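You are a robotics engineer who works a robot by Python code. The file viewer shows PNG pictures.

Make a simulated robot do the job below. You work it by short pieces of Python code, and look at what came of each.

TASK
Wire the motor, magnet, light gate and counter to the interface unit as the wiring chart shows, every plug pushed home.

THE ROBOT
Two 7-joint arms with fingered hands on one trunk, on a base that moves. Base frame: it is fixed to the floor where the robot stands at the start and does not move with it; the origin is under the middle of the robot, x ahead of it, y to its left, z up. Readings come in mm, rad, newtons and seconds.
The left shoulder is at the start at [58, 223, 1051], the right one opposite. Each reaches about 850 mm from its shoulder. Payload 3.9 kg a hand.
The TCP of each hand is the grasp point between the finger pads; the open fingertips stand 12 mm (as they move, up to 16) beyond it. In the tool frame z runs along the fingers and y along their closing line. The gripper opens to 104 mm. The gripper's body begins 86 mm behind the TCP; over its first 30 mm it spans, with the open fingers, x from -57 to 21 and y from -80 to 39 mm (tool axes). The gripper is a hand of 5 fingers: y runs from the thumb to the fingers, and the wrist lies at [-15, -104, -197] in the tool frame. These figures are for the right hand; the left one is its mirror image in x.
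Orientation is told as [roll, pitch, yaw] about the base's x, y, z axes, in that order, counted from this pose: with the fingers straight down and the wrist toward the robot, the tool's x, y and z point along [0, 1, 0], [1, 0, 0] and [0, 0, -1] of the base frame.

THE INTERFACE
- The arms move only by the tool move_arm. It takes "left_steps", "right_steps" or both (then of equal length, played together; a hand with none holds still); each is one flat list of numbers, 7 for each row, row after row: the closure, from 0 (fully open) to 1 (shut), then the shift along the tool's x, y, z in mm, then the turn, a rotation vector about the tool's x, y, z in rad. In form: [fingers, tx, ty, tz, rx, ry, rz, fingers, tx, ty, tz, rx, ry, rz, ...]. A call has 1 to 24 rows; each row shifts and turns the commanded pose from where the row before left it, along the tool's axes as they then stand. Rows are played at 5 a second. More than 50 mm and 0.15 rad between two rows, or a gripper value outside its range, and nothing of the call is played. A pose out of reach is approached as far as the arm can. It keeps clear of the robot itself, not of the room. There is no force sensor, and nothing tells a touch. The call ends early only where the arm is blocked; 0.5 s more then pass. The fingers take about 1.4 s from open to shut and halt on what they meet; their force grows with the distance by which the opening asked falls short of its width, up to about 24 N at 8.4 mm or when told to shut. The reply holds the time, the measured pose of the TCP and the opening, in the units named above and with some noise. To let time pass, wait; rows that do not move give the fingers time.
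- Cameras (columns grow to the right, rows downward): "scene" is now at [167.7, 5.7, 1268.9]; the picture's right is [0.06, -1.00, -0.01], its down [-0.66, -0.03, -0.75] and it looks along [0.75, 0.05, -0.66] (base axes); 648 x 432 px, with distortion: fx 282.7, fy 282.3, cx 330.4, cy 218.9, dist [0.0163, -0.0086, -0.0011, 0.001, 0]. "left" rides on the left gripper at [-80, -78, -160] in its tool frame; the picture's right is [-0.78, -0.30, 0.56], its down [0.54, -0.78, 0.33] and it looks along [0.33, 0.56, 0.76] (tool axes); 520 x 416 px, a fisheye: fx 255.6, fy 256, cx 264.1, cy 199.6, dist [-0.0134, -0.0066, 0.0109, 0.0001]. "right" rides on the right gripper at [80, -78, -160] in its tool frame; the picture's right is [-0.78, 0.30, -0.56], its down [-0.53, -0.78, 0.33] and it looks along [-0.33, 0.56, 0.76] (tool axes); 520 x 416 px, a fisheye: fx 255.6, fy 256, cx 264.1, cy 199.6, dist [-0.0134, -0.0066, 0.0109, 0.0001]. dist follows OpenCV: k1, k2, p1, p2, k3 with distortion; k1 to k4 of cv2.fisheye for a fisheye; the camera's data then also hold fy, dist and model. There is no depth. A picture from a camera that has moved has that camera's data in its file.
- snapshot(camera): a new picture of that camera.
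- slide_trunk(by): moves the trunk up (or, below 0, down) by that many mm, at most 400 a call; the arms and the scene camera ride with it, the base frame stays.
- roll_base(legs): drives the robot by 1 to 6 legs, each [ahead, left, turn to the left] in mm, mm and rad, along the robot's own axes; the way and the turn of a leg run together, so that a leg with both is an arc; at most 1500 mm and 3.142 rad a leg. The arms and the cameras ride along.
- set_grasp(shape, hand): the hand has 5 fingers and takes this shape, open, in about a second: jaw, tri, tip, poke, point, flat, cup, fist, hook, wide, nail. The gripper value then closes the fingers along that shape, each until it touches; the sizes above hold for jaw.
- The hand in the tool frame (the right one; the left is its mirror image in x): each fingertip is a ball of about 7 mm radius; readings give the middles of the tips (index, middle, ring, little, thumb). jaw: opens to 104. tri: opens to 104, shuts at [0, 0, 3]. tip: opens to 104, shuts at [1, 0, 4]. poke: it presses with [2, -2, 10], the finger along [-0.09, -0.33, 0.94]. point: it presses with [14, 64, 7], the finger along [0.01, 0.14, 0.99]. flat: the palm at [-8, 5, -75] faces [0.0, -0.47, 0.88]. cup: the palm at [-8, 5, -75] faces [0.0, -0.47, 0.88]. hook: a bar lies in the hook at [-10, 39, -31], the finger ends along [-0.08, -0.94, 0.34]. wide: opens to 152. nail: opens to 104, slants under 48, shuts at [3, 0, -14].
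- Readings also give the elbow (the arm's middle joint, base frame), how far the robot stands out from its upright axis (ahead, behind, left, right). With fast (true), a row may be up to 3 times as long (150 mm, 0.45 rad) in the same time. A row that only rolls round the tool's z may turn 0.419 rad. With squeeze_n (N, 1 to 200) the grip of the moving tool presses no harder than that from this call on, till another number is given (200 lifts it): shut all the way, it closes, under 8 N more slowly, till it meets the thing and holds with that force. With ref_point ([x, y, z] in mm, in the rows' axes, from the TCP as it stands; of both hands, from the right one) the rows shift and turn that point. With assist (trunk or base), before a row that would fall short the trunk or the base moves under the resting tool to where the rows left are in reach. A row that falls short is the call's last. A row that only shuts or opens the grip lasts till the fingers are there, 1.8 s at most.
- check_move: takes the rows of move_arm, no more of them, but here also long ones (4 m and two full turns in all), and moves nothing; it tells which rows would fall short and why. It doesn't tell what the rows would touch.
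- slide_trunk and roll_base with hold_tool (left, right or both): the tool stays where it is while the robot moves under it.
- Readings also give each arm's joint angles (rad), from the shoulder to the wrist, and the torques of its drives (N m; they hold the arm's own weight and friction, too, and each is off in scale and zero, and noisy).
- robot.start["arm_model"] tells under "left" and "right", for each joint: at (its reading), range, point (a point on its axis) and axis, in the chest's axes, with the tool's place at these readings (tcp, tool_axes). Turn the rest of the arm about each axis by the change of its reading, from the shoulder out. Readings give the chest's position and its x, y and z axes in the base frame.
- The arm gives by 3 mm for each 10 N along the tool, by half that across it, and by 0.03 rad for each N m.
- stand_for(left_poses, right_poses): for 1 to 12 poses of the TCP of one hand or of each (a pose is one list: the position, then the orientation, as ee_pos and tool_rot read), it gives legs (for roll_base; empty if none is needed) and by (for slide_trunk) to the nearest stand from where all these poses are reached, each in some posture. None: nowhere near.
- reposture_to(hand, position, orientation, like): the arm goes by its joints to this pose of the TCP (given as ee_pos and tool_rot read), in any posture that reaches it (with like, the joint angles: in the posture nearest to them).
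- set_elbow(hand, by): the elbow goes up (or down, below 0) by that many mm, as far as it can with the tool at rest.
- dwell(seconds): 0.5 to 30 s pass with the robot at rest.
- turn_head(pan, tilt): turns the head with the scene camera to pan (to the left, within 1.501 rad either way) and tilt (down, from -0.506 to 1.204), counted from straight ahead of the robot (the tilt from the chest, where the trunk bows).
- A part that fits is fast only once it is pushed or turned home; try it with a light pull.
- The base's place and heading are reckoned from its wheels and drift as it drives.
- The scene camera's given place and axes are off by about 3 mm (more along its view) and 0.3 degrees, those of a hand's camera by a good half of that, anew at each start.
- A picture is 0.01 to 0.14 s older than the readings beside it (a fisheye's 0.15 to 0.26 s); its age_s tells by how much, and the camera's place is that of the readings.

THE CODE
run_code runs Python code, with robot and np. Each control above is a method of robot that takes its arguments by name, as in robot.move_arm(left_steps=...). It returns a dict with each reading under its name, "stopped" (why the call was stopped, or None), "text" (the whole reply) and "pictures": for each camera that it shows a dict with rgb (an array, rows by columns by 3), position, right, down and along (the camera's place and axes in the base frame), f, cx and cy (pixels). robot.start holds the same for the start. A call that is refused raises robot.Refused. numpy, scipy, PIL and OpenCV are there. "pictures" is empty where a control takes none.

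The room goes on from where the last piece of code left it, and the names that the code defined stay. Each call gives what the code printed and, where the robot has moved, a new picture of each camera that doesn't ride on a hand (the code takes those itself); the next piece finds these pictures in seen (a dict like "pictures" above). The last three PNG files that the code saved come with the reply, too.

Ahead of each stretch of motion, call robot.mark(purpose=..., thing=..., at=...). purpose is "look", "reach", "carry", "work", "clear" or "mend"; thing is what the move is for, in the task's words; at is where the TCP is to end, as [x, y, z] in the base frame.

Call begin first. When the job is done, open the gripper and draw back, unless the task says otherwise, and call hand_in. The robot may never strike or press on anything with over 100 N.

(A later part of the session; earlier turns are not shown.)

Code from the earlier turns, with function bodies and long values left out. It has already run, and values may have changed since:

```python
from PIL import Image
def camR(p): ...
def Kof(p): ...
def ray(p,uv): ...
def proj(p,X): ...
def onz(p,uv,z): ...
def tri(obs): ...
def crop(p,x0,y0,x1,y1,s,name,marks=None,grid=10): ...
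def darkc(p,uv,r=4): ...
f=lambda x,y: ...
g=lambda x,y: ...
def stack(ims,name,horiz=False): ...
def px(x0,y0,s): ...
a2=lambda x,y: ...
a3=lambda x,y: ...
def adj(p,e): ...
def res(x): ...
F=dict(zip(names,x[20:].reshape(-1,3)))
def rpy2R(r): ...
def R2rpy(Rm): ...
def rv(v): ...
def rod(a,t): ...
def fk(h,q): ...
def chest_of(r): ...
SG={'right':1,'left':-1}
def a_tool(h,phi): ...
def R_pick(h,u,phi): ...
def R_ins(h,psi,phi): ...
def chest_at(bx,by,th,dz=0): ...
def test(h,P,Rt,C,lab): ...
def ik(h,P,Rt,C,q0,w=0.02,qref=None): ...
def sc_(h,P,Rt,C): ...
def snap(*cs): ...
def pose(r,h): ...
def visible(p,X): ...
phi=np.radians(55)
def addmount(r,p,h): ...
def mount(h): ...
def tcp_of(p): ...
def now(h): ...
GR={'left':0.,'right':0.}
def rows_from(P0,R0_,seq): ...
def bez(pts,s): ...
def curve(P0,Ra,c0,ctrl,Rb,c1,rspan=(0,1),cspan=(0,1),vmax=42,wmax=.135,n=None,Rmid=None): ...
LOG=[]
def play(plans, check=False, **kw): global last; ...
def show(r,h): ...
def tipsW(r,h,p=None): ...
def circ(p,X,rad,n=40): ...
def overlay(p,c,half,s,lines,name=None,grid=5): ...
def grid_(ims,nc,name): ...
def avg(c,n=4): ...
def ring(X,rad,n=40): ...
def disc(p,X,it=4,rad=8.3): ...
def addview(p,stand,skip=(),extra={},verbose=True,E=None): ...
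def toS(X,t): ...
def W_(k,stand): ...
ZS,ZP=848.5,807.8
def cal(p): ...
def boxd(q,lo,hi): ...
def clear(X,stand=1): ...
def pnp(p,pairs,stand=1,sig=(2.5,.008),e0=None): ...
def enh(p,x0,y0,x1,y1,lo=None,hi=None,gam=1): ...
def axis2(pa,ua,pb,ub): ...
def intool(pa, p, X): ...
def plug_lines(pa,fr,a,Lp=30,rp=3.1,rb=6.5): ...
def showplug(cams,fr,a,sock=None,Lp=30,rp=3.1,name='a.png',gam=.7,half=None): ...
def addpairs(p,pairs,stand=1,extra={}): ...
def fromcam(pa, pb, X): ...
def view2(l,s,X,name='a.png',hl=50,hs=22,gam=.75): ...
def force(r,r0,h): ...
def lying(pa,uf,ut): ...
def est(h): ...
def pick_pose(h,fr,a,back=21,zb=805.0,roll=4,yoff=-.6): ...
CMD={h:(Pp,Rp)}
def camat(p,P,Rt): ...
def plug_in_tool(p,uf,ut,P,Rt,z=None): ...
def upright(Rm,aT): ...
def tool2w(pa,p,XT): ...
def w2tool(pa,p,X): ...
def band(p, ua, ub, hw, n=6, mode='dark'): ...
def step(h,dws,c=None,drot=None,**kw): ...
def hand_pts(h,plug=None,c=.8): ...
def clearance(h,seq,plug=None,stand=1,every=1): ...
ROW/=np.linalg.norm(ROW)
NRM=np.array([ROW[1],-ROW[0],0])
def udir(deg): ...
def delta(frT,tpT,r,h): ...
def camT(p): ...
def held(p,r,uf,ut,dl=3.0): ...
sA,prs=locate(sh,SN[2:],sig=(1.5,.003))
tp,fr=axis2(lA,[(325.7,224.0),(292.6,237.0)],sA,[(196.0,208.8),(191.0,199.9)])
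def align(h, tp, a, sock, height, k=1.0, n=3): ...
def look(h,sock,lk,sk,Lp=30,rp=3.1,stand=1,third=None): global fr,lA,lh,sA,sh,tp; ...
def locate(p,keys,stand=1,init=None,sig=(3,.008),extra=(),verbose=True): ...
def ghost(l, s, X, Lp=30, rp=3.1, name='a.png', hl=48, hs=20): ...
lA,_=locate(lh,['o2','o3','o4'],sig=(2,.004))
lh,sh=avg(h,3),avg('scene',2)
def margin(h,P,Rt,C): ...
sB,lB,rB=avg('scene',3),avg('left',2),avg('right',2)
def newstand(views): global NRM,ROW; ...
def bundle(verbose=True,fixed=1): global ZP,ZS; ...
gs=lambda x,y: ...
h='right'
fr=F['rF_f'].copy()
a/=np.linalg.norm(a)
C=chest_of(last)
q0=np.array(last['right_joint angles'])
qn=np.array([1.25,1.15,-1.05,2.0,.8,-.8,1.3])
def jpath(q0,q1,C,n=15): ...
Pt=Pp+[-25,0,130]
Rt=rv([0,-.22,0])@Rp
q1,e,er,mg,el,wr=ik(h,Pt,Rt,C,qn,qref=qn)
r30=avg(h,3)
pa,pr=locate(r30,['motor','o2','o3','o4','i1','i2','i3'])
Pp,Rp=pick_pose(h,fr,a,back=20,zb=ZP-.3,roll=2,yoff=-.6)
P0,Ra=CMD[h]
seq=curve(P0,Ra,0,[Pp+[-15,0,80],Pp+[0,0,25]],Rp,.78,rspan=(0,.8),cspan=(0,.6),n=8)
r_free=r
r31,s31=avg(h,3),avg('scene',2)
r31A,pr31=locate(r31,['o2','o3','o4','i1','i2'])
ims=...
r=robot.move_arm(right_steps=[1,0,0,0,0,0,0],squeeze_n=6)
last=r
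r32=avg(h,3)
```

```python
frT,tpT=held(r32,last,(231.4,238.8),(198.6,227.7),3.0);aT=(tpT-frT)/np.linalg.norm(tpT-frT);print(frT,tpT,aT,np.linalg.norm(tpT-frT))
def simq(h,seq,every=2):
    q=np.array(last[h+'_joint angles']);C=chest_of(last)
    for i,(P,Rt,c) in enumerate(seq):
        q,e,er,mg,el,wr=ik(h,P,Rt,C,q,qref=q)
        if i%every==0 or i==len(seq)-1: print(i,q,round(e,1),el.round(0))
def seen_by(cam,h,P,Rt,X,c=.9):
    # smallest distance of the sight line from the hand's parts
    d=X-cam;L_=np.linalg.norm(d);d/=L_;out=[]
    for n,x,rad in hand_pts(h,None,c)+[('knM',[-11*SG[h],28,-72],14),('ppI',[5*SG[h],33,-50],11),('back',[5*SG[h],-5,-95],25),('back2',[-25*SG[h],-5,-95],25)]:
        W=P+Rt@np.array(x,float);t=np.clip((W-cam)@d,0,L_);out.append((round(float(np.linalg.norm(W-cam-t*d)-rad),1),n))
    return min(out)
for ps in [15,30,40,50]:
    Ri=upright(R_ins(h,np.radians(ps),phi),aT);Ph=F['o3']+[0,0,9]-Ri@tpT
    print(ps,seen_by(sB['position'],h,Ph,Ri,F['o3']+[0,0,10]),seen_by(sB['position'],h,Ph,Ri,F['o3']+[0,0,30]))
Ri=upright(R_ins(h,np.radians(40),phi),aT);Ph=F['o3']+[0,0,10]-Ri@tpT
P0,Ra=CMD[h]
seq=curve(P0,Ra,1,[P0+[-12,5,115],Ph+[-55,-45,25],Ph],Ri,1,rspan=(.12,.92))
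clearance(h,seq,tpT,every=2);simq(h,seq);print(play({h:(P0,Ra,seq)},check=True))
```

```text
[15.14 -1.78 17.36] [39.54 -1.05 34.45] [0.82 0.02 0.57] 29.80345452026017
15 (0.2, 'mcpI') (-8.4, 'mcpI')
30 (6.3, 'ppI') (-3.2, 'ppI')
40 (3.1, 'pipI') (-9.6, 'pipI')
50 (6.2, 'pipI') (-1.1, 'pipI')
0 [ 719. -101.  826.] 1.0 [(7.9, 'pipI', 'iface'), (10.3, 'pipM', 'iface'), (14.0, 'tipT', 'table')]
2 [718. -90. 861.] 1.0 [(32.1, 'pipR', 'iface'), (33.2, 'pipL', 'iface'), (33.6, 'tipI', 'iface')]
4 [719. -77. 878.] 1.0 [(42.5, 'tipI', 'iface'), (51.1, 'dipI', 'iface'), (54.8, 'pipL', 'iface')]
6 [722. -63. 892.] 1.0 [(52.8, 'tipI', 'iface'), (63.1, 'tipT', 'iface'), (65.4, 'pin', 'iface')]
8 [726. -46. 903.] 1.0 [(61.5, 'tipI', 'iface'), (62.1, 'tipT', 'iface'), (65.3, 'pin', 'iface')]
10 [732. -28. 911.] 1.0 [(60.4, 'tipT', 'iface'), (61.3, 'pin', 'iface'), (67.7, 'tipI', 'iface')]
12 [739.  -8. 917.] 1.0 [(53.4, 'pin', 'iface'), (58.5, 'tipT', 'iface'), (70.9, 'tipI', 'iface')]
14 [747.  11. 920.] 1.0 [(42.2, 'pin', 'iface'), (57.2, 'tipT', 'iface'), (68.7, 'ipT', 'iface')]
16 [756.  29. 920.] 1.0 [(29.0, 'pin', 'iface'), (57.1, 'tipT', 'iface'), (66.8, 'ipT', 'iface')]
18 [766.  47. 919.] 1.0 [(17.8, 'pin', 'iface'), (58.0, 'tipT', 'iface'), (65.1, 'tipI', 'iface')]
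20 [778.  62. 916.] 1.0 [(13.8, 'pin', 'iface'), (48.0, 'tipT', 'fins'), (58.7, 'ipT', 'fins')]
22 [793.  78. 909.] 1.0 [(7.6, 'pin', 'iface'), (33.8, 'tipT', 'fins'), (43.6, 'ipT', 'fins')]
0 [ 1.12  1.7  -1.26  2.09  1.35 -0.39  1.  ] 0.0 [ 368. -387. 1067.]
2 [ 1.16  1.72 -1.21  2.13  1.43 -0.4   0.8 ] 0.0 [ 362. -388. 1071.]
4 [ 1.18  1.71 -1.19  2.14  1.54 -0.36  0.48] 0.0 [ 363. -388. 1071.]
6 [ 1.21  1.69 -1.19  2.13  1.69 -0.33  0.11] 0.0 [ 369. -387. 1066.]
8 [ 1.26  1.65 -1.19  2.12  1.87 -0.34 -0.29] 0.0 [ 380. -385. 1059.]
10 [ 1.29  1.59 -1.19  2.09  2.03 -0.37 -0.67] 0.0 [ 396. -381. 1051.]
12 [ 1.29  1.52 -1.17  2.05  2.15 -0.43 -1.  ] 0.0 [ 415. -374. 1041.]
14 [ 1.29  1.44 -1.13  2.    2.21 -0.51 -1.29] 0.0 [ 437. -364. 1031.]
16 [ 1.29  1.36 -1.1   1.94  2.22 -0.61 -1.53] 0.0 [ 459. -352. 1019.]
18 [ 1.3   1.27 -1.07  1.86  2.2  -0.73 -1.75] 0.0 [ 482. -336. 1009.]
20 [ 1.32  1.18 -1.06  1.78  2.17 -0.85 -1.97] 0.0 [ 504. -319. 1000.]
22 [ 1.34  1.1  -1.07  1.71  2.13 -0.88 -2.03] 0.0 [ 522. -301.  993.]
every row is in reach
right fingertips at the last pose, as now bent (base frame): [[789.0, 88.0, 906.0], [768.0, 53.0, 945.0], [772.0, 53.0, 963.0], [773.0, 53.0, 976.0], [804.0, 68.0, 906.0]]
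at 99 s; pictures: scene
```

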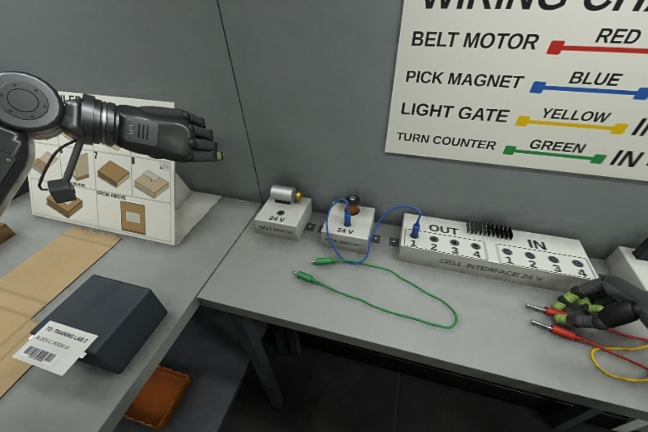

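```python
Ri=upright(R_ins(h,np.radians(30),phi),aT);Ph=F['o3']+[0,0,11]-Ri@tpT
seq=curve(P0,Ra,1,[P0+[-12,5,115],Ph+[-55,-45,25],Ph],Ri,1,rspan=(.12,.92))
robot.mark(purpose="carry",thing="red plug to OUT 3",at=(Ph-[0,0,41]).round().tolist())
r=play({h:(P0,Ra,seq)});show(r,h);CMD[h]=(Ph,Ri);r_free=r
def look3(h,sock,lk,sk,ok=None,Lp=30,rp=3.1,oinit=None):
    global lh,sh,lA,sA,fr,tp,oh,oA
    o='left' if h=='right' else 'right'
    snap(h,o);lh,sh,oh=avg(h,3),avg('scene',4),avg(o,4)
    lA,prl=locate(lh,lk);sA,prs=locate(sh,sk,sig=(1.5,.003))
    cams=[lA,sA]
    if ok is not None: oA,_=locate(oh,ok,sig=(1.5,.003));cams.append(oA)
    fr,tp=tool2w(lA,lh,frT),tool2w(lA,lh,tpT);print('tip',tp-sock,'front',fr-sock)
    showplug(cams[:2],fr,(tp-fr)/np.linalg.norm(tp-fr),sock,Lp,rp)
    if ok is not None: showplug(cams[2:],fr,(tp-fr)/np.linalg.norm(tp-fr),sock,Lp,rp,name='b.png')
look3(h,F['o3'],['o2','o3','o4','i1','i2','motor'],['motor','o2','o3'],['motor','o2','o3'])
Image.fromarray(lh['rgb']).resize((1040,832),Image.BICUBIC).save('c.png')
```

```text
t 103.9 right pos [793.9, 80.2, 911.1] rot [-0.96, 0.023, 2.093] w 0.0 tips [1.0, 6.2, 5.3] [0.2, -8.4, 2.6] 
 q [1.293, 1.131, -1.049, 1.848, 1.887, -0.73, -1.716] tau [11.4, 4.33, 6.86, 1.06, 0.29, 0.91, 0.12] el [510.6, -308.1, 994.2] chest [206.4, 139.2, 1057.8]
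right d [-0.46  0.69  0.29 -0.57  3.94  1.73] {'o2': [-0.1, -0.1], 'o3': [0.1, -0.0], 'o4': [-0.0, 0.2], 'i1': [0.1, 0.0], 'i2': [-0.1, -0.0]}
scene d [-0.04 -0.02  0.14 -0.05 -0.19 -0.63] {'motor': [0.0, 0.0], 'o2': [0.0, 0.0], 'o3': [-0.0, -0.0]}
left d [ 0.93  1.17 -0.17 -1.23  1.16  0.65] {'motor': [0.0, 0.0]}
tip [ 1.03  1.51 10.02] front [ 1.12  1.34 39.82]
at 104 s; pictures: scene, a.png, b.png, c.png
```

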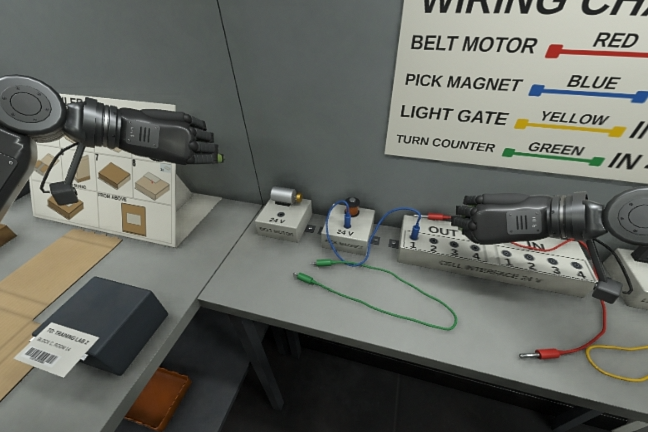

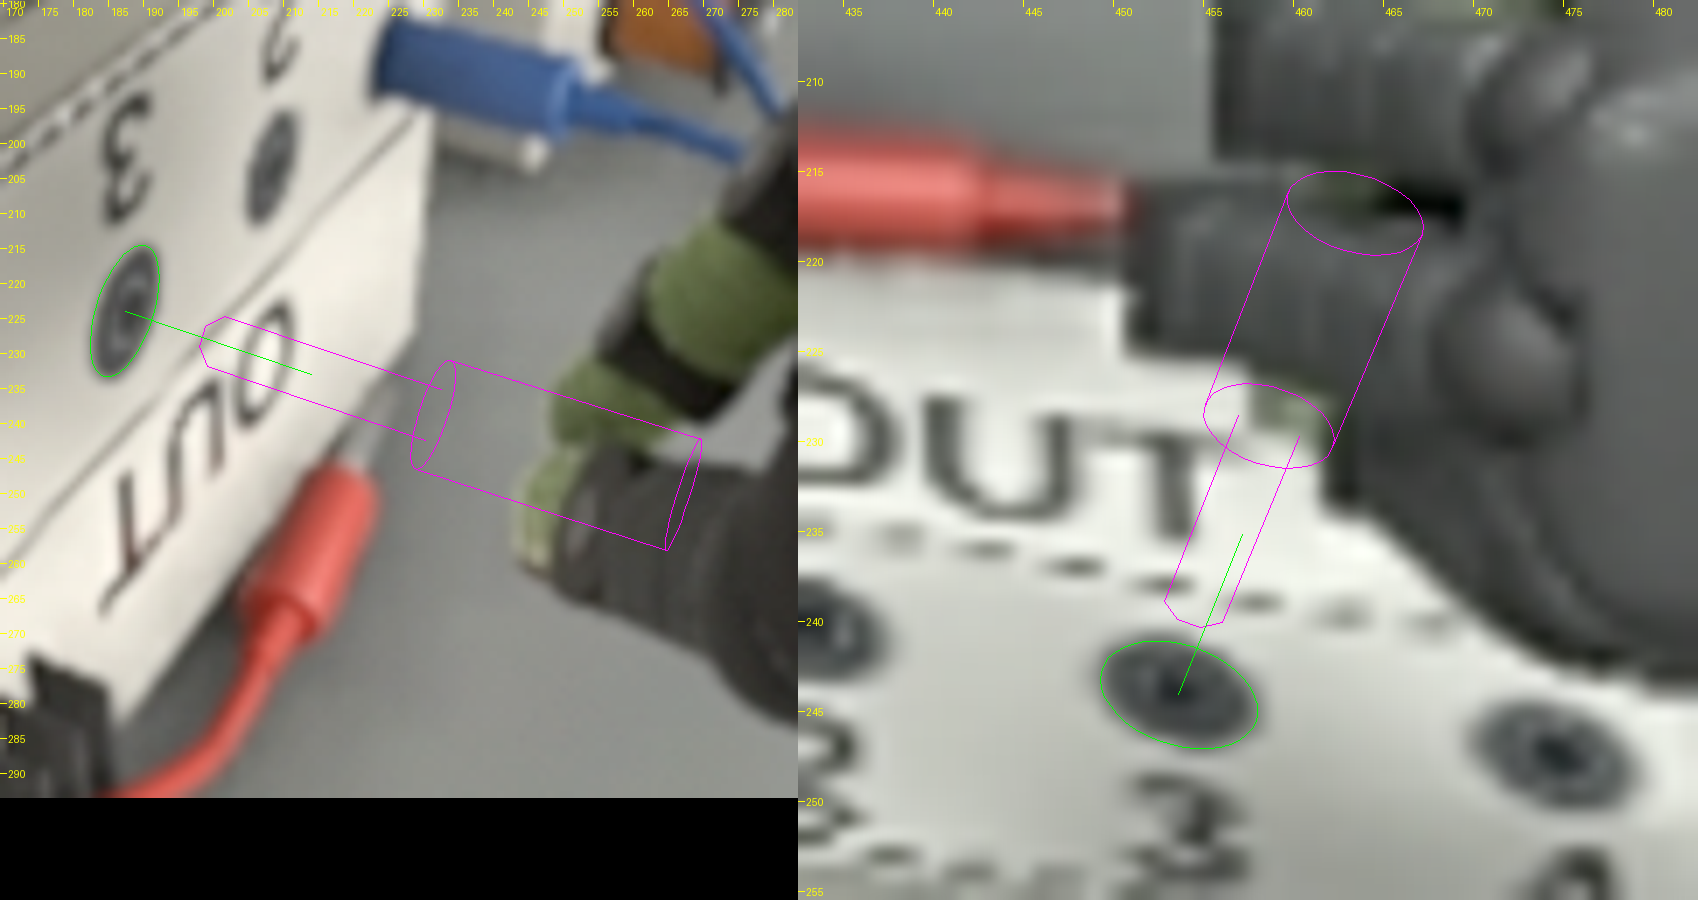

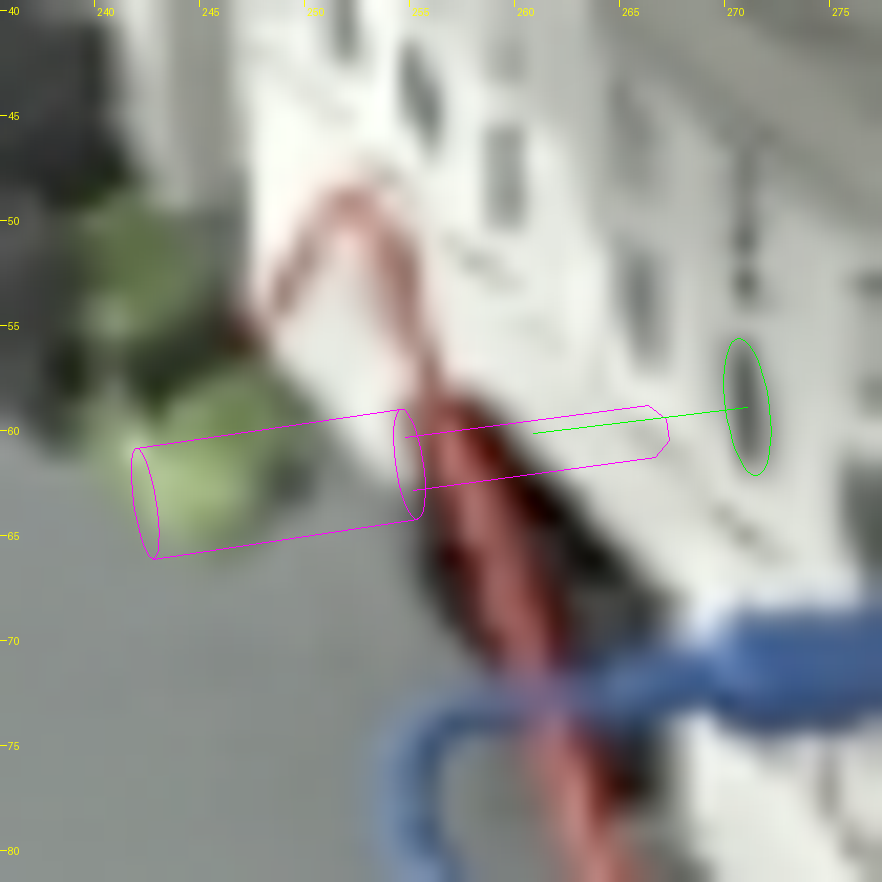

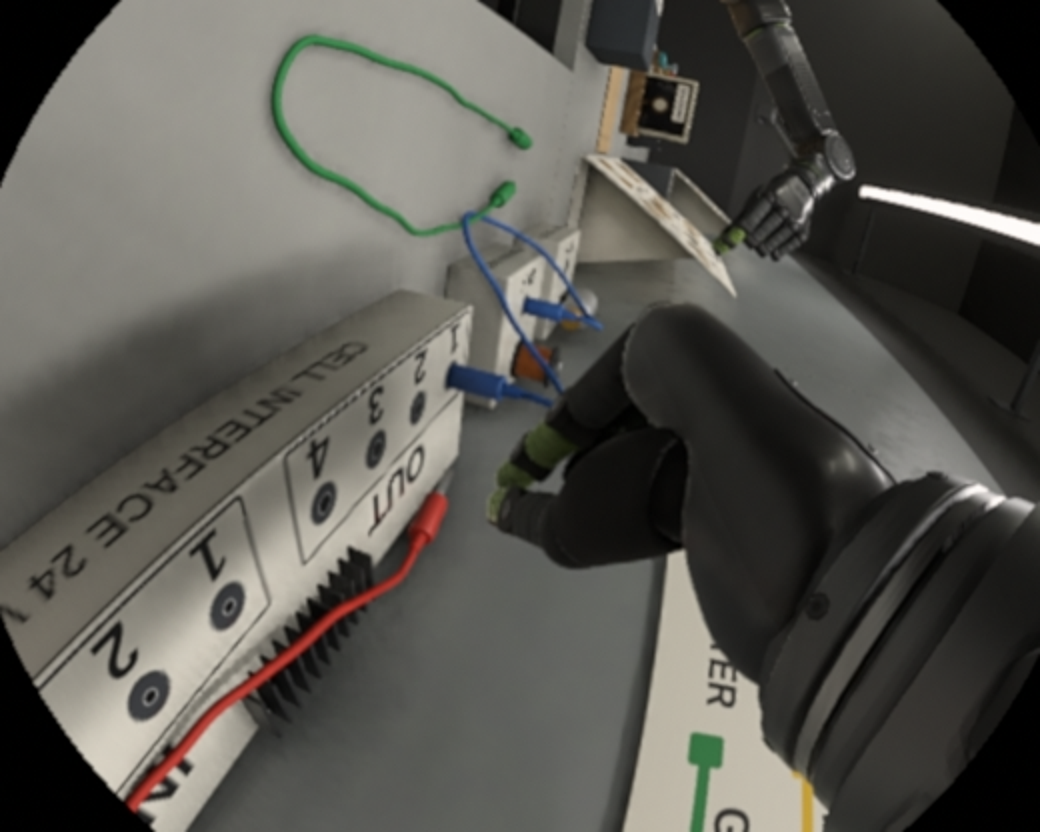

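```python
crop(sh,380,180,648,400,6,'a.png')
crop(oh,200,0,330,110,9,'b.png')
crop(lh,150,215,270,330,9,'c.png',grid=5)
```

```text
at 104 s; pictures: a.png, b.png, c.png
```

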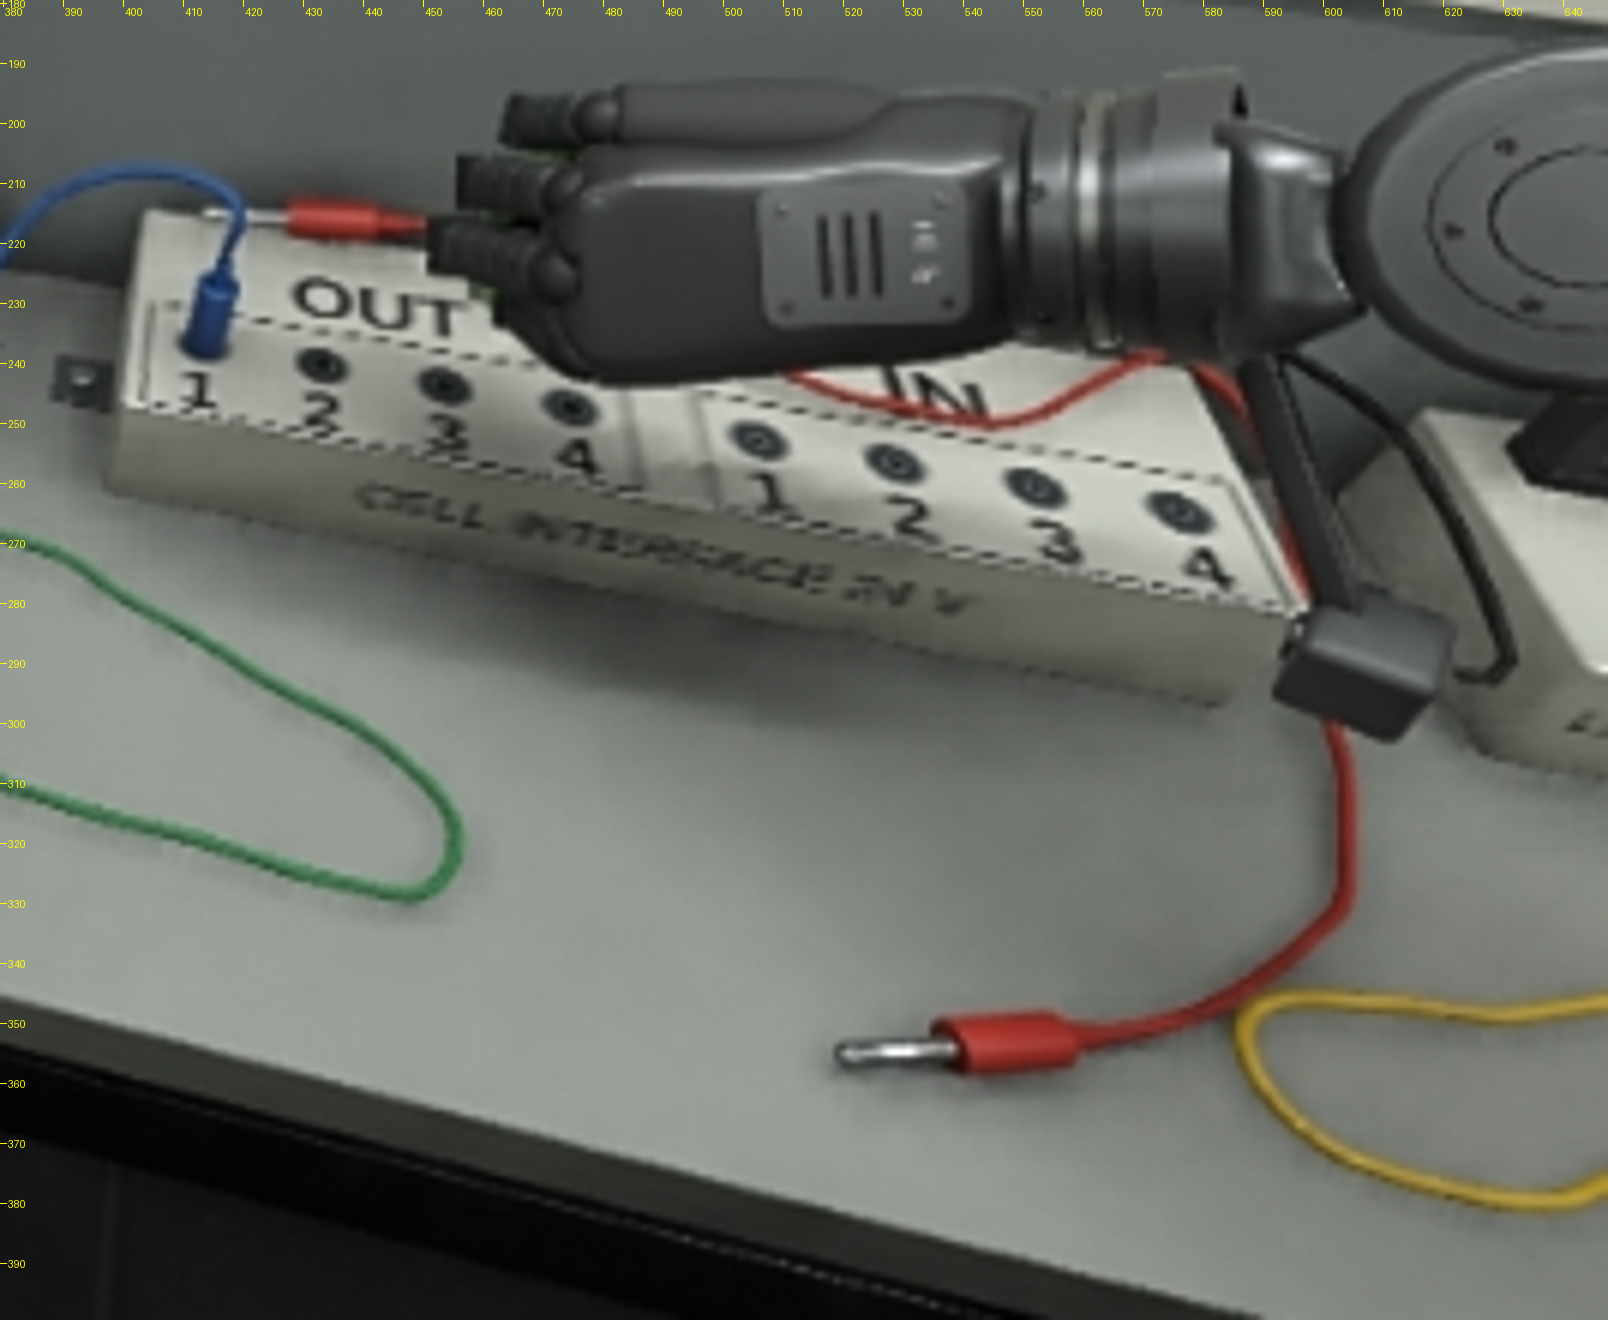

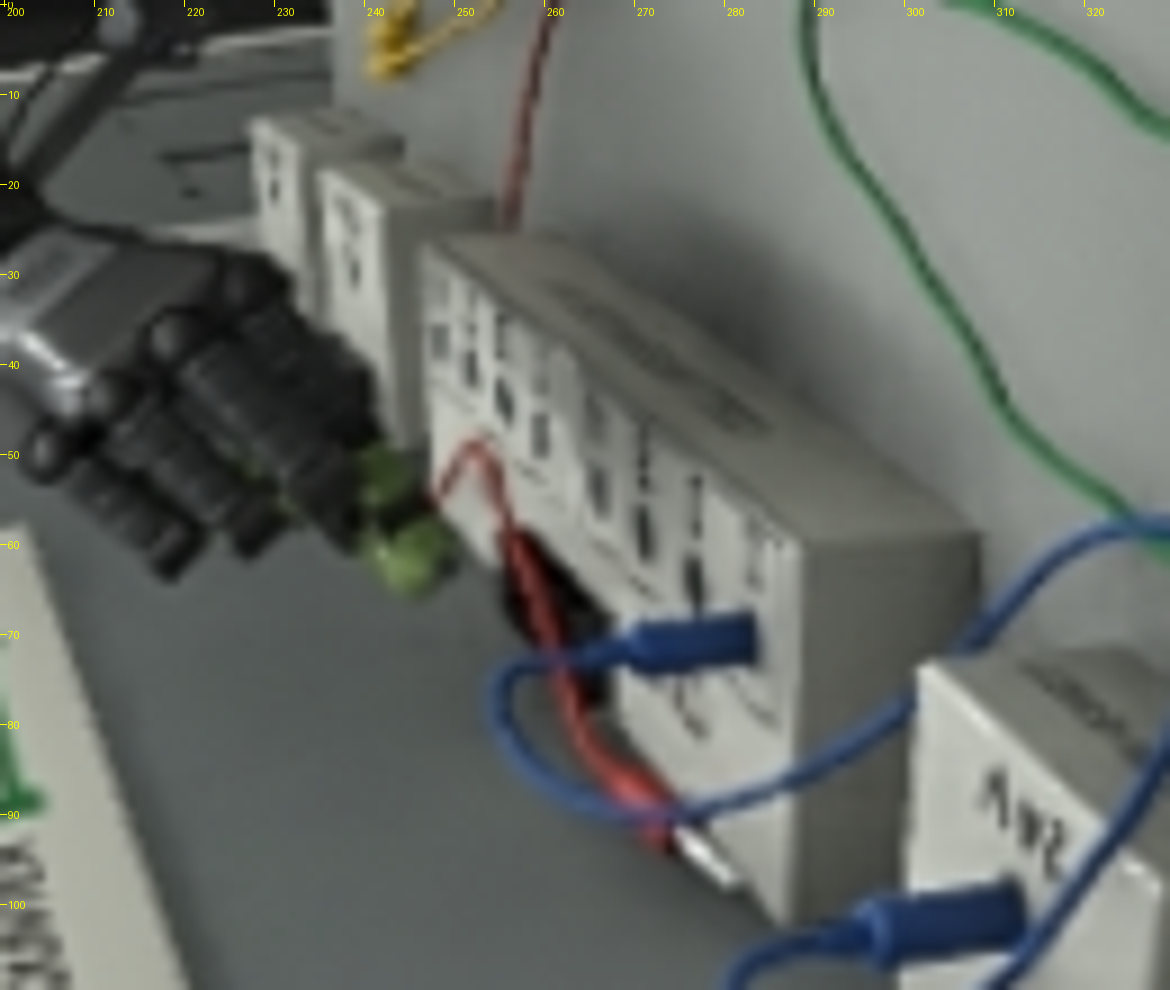

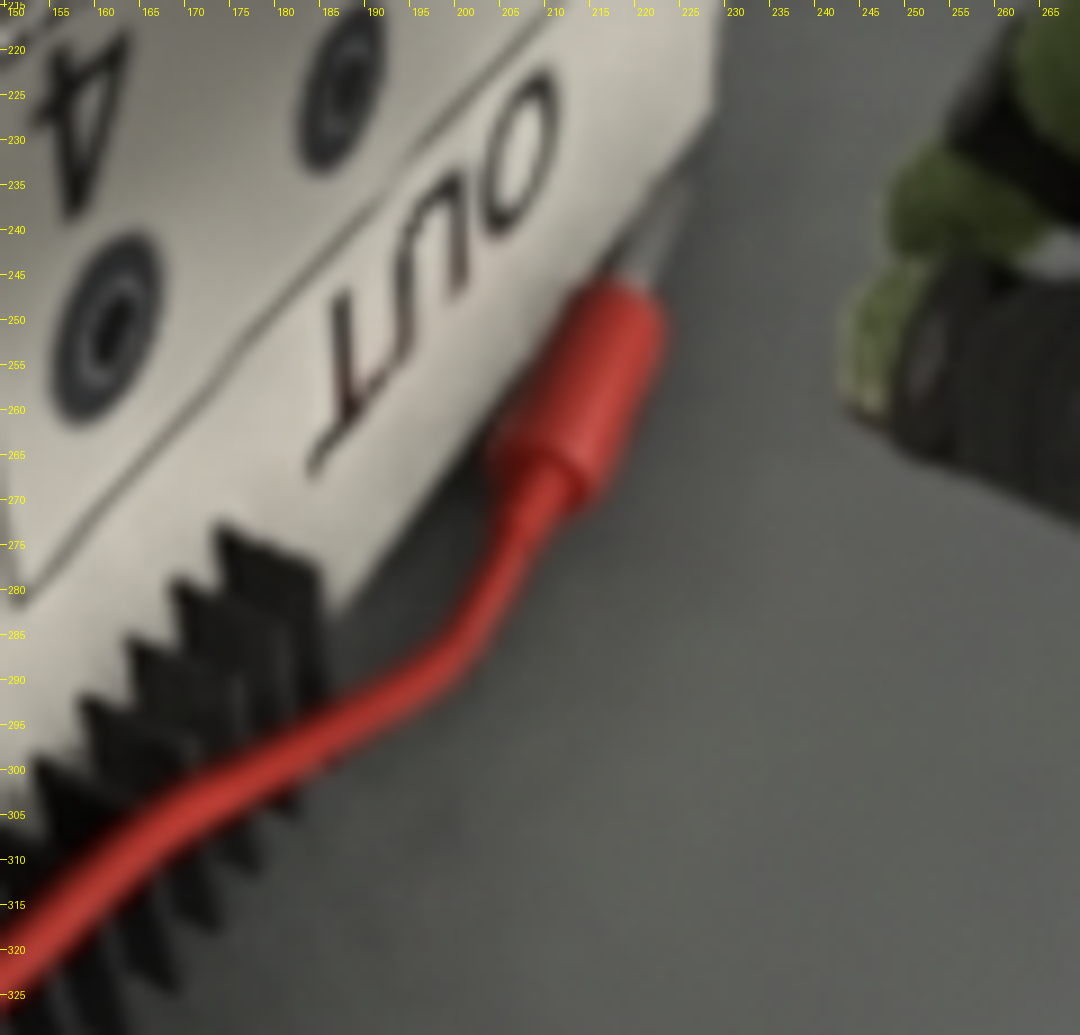

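```python
def rel(X): return np.array([(X-F['o4'])@NRM,(X-F['o4'])@ROW,X[2]])
for n,a_,b_,c_ in [('rear',(442.3,216.6),(209.6,268.5),(267.5,85.5)),('front',(428.3,215.6),(218,250.3),(272.7,91.7)),('tip',(413.5,215.0),(225.8,234),(281,98))]:
    X,e=tri([(sA,a_),(lA,b_),(oA,c_)]);print(n,X,e,rel(X))
def cordpt(pa,uv,pb,poly):
    # point on pa's ray that lies on pb's image polyline
    d=ray(pa,uv);ts=np.linspace(60,900,3000);U=proj(pb,pa['position']+np.outer(ts,d));poly=np.array(poly,float)
    pp=np.concatenate([np.linspace(a,b,30) for a,b in zip(poly[:-1],poly[1:])]);D=np.linalg.norm(U[:,None]-pp[None],axis=2).min(1);i=D.argmin();return pa['position']+ts[i]*d,D[i]
polyL=[(267.5,85.5),(264,81),(261.5,73),(259,65),(256,57),(254,51),(252,48.7),(250,51),(248,55)]
for uv in [(205,279),(199.5,288.5),(188,295),(175,302),(163,309),(150,323),g(250,688),g(200,730),g(150,790)]:
    X,e=cordpt(lA,uv,oA,polyL);print(uv,X.round(1),round(e,1),rel(X))
print('fin base corner',rel(onz(lA,(173.5,273),ZS)))
X0_=onz(lA,(173.5,273),ZS);print([(z,proj(lA,X0_+[0,0,z])[0].round(1)) for z in [8,10,12,14]])
print('back edge',rel(onz(lA,(187,283),ZS)),rel(onz(lA,(229,227),ZS)))
f2,a2,l2_=lying(sA,(538.5,353.9),(519,354.8));print(f2,a2,l2_)
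```

```text
rear [861.04 104.72 861.65] [array([1.4, 0.2]), array([ 2. , -1.1]), array([0.9, 0.5])] [ 63.12  59.93 861.65]
front [860.73 134.29 858.04] [array([ 0.7, -0.2]), array([1.9, 0.4]), array([ 1.2, -0.2])] [ 64.48  89.47 858.04]
tip [860.09 166.33 851.87] [array([-0.2, -0.1]), array([0.2, 0.5]), array([ 0.2, -0.3])] [ 65.64 121.5  851.87]
(205, 279) [862.8  87.7 862.4] 0.0 [ 63.91  42.85 862.39]
(199.5, 288.5) [803.4  24.2 887.9] 0.1 [  1.05 -17.25 887.92]
(188, 295) [853.8  53.9 861.8] 0.0 [ 53.08   9.63 861.84]
(175, 302) [842.9  33.6 861.2] 0.0 [ 40.96 -10.09 861.25]
(163, 309) [834.3  17.1 861.1] 0.0 [ 31.53 -26.05 861.06]
(150, 323) [838.2   3.1 857.9] 0.0 [ 34.56 -40.29 857.88]
(124.5, 343.5) [831.9 -24.2 855.8] 0.0 [ 26.74 -67.11 855.82]
(99.5, 364.5) [818.7 -49.7 859.1] 0.0 [ 12.12 -91.85 859.1 ]
(74.5, 394.5) [842.6 -73.5 845. ] 0.0 [  34.72 -116.93  845.  ]
fin base corner [ 34.92  12.41 847.09]
[(8, array([181.5, 276.4])), (10, array([183.6, 277.2])), (12, array([185.6, 278.1])), (14, array([187.7, 279. ]))]
back edge [ 68.49  33.09 847.09] [ 70.14 143.47 847.09]
[636.32 -56.31 806.56] [-0.36  0.93  0.  ] 30.65227936988901
at 104 s; pictures: none, as the robot has not moved
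```

```python
sc=avg('scene',4);rh=avg('right',3);lf=avg('left',3)
Image.fromarray(sc['rgb']).resize((1296,864),Image.BICUBIC).save('a.png')
Image.fromarray(rh['rgb']).resize((1040,832),Image.BICUBIC).save('b.png')
Image.fromarray(lf['rgb']).resize((1040,832),Image.BICUBIC).save('c.png')
```

```text
at 104 s; pictures: a.png, b.png, c.png
```

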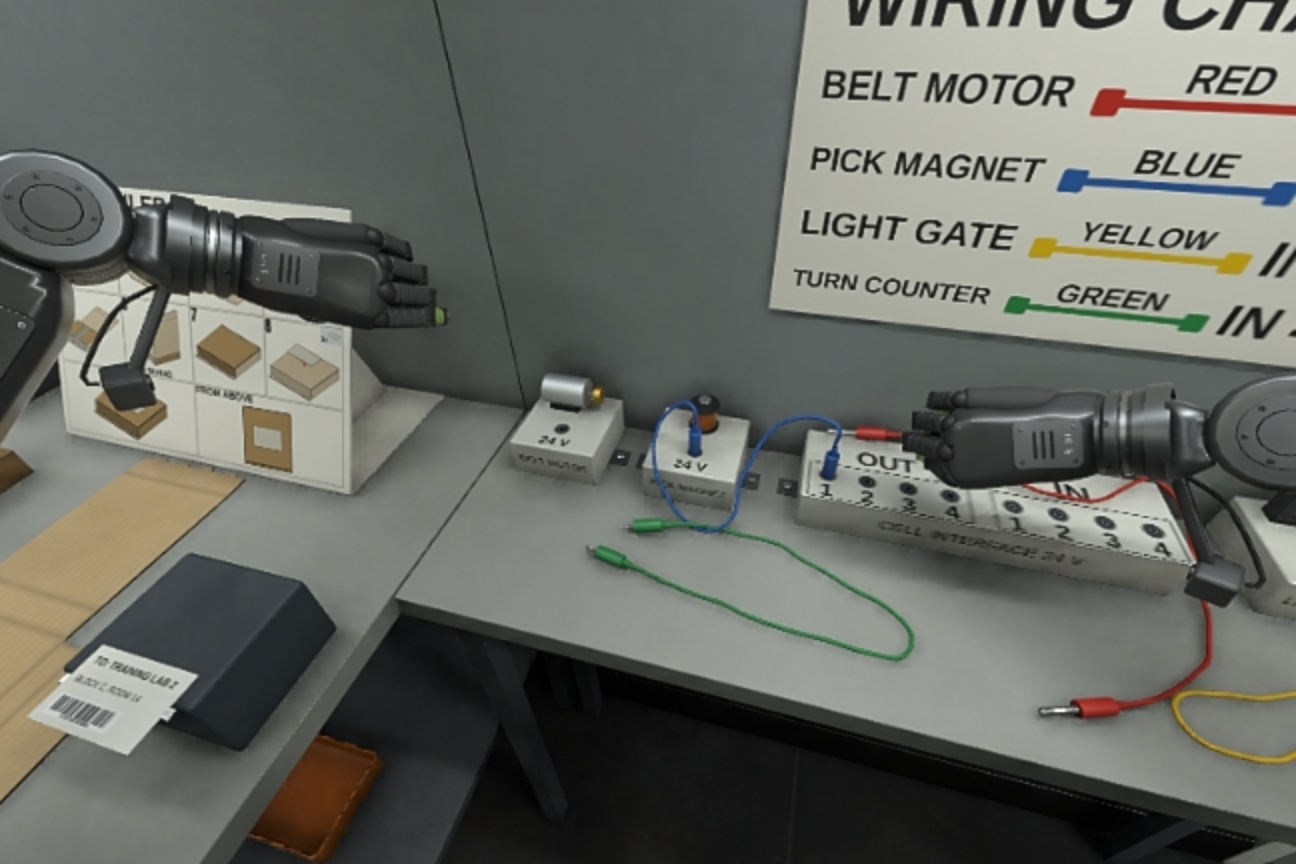

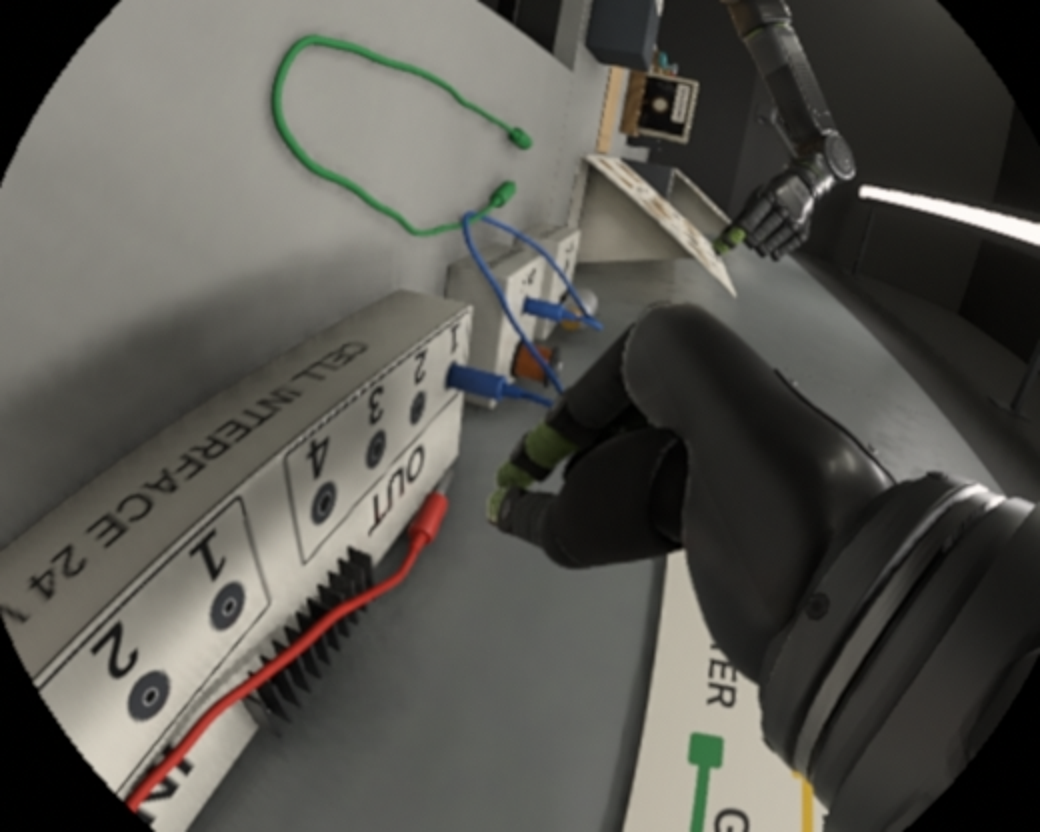

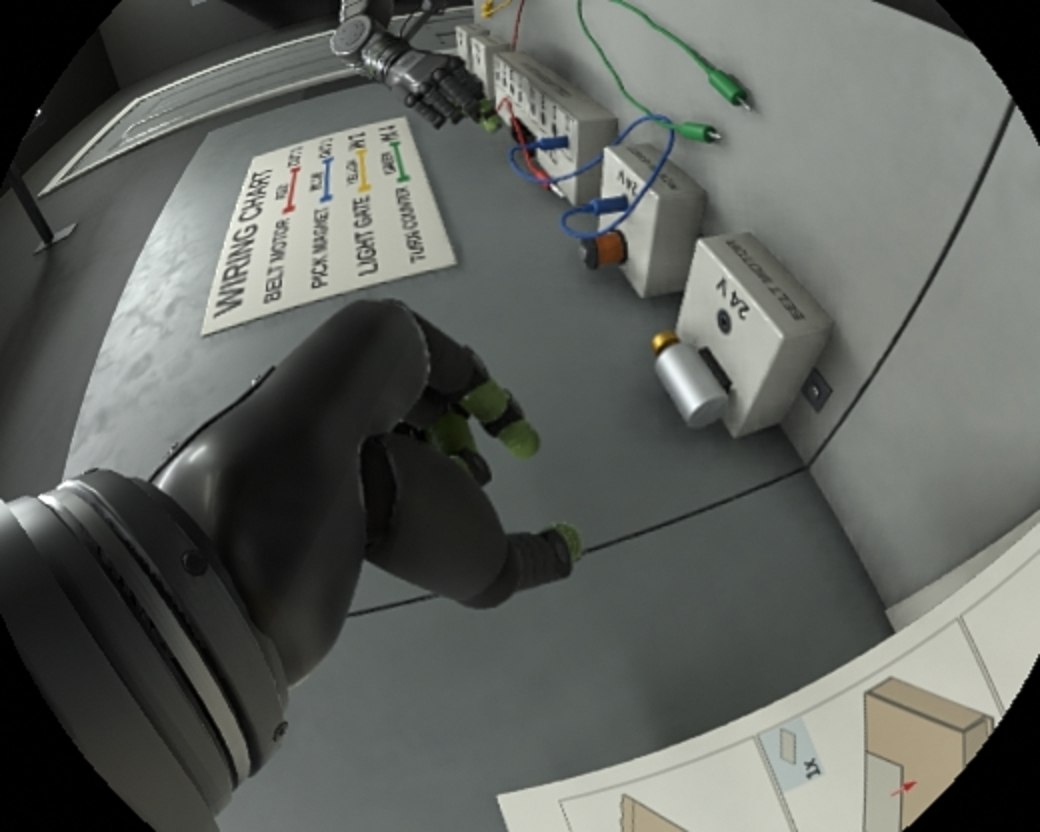

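```python
a_=crop(enh(lf,215,170,305,300,gam=.6),215,170,305,300,7,None)
b_=crop(enh(rh,225,200,315,300,gam=.6),225,200,315,300,9,None)
stack([a_,b_],'a.png',True)
c_=crop(enh(rh,300,60,400,150,gam=.6),335,85,395,140,12,None)
d_=crop(enh(sc,180,130,240,175,gam=.6),185,135,235,175,16,None)
stack([c_,d_],'b.png',True)
e_=crop(enh(rh,150,230,240,330,gam=.7),150,230,240,330,9,None)
f_=crop(enh(sc,410,195,470,235,gam=.8),410,195,470,235,14,None)
stack([e_,f_],'c.png',True)
print(last['right_fingertips'],last['left_fingertips'])
print(robot.start.keys())
```

```text
[[1.0, 6.2, 5.3], [-9.7, -3.7, -49.3], [-25.0, -6.9, -57.2], [-35.9, -7.8, -63.4], [0.2, -8.4, 2.6]] [[0.7, 22.5, 4.2], [7.4, -4.1, -47.3], [24.7, -6.6, -55.3], [36.1, -7.4, -61.9], [0.2, -22.9, 3.0]]
dict_keys(['stopped', 'text', 'time', 'left_ee_pos', 'left_tool_rot', 'left_grip_width', 'left_shape', 'left_fingertips', 'left_joint angles', 'left_joint torques', 'left_elbow', 'right_ee_pos', 'right_tool_rot', 'right_grip_width', 'right_shape', 'right_fingertips', 'right_joint angles', 'right_joint torques', 'right_elbow', 'trunk travel left (down, up)', 'robot x, y, heading', 'stands out', 'chest position', 'chest axes', 'head pan, tilt', 'pictures', 'arm_model'])
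at 104 s; pictures: a.png, b.png, c.png
```

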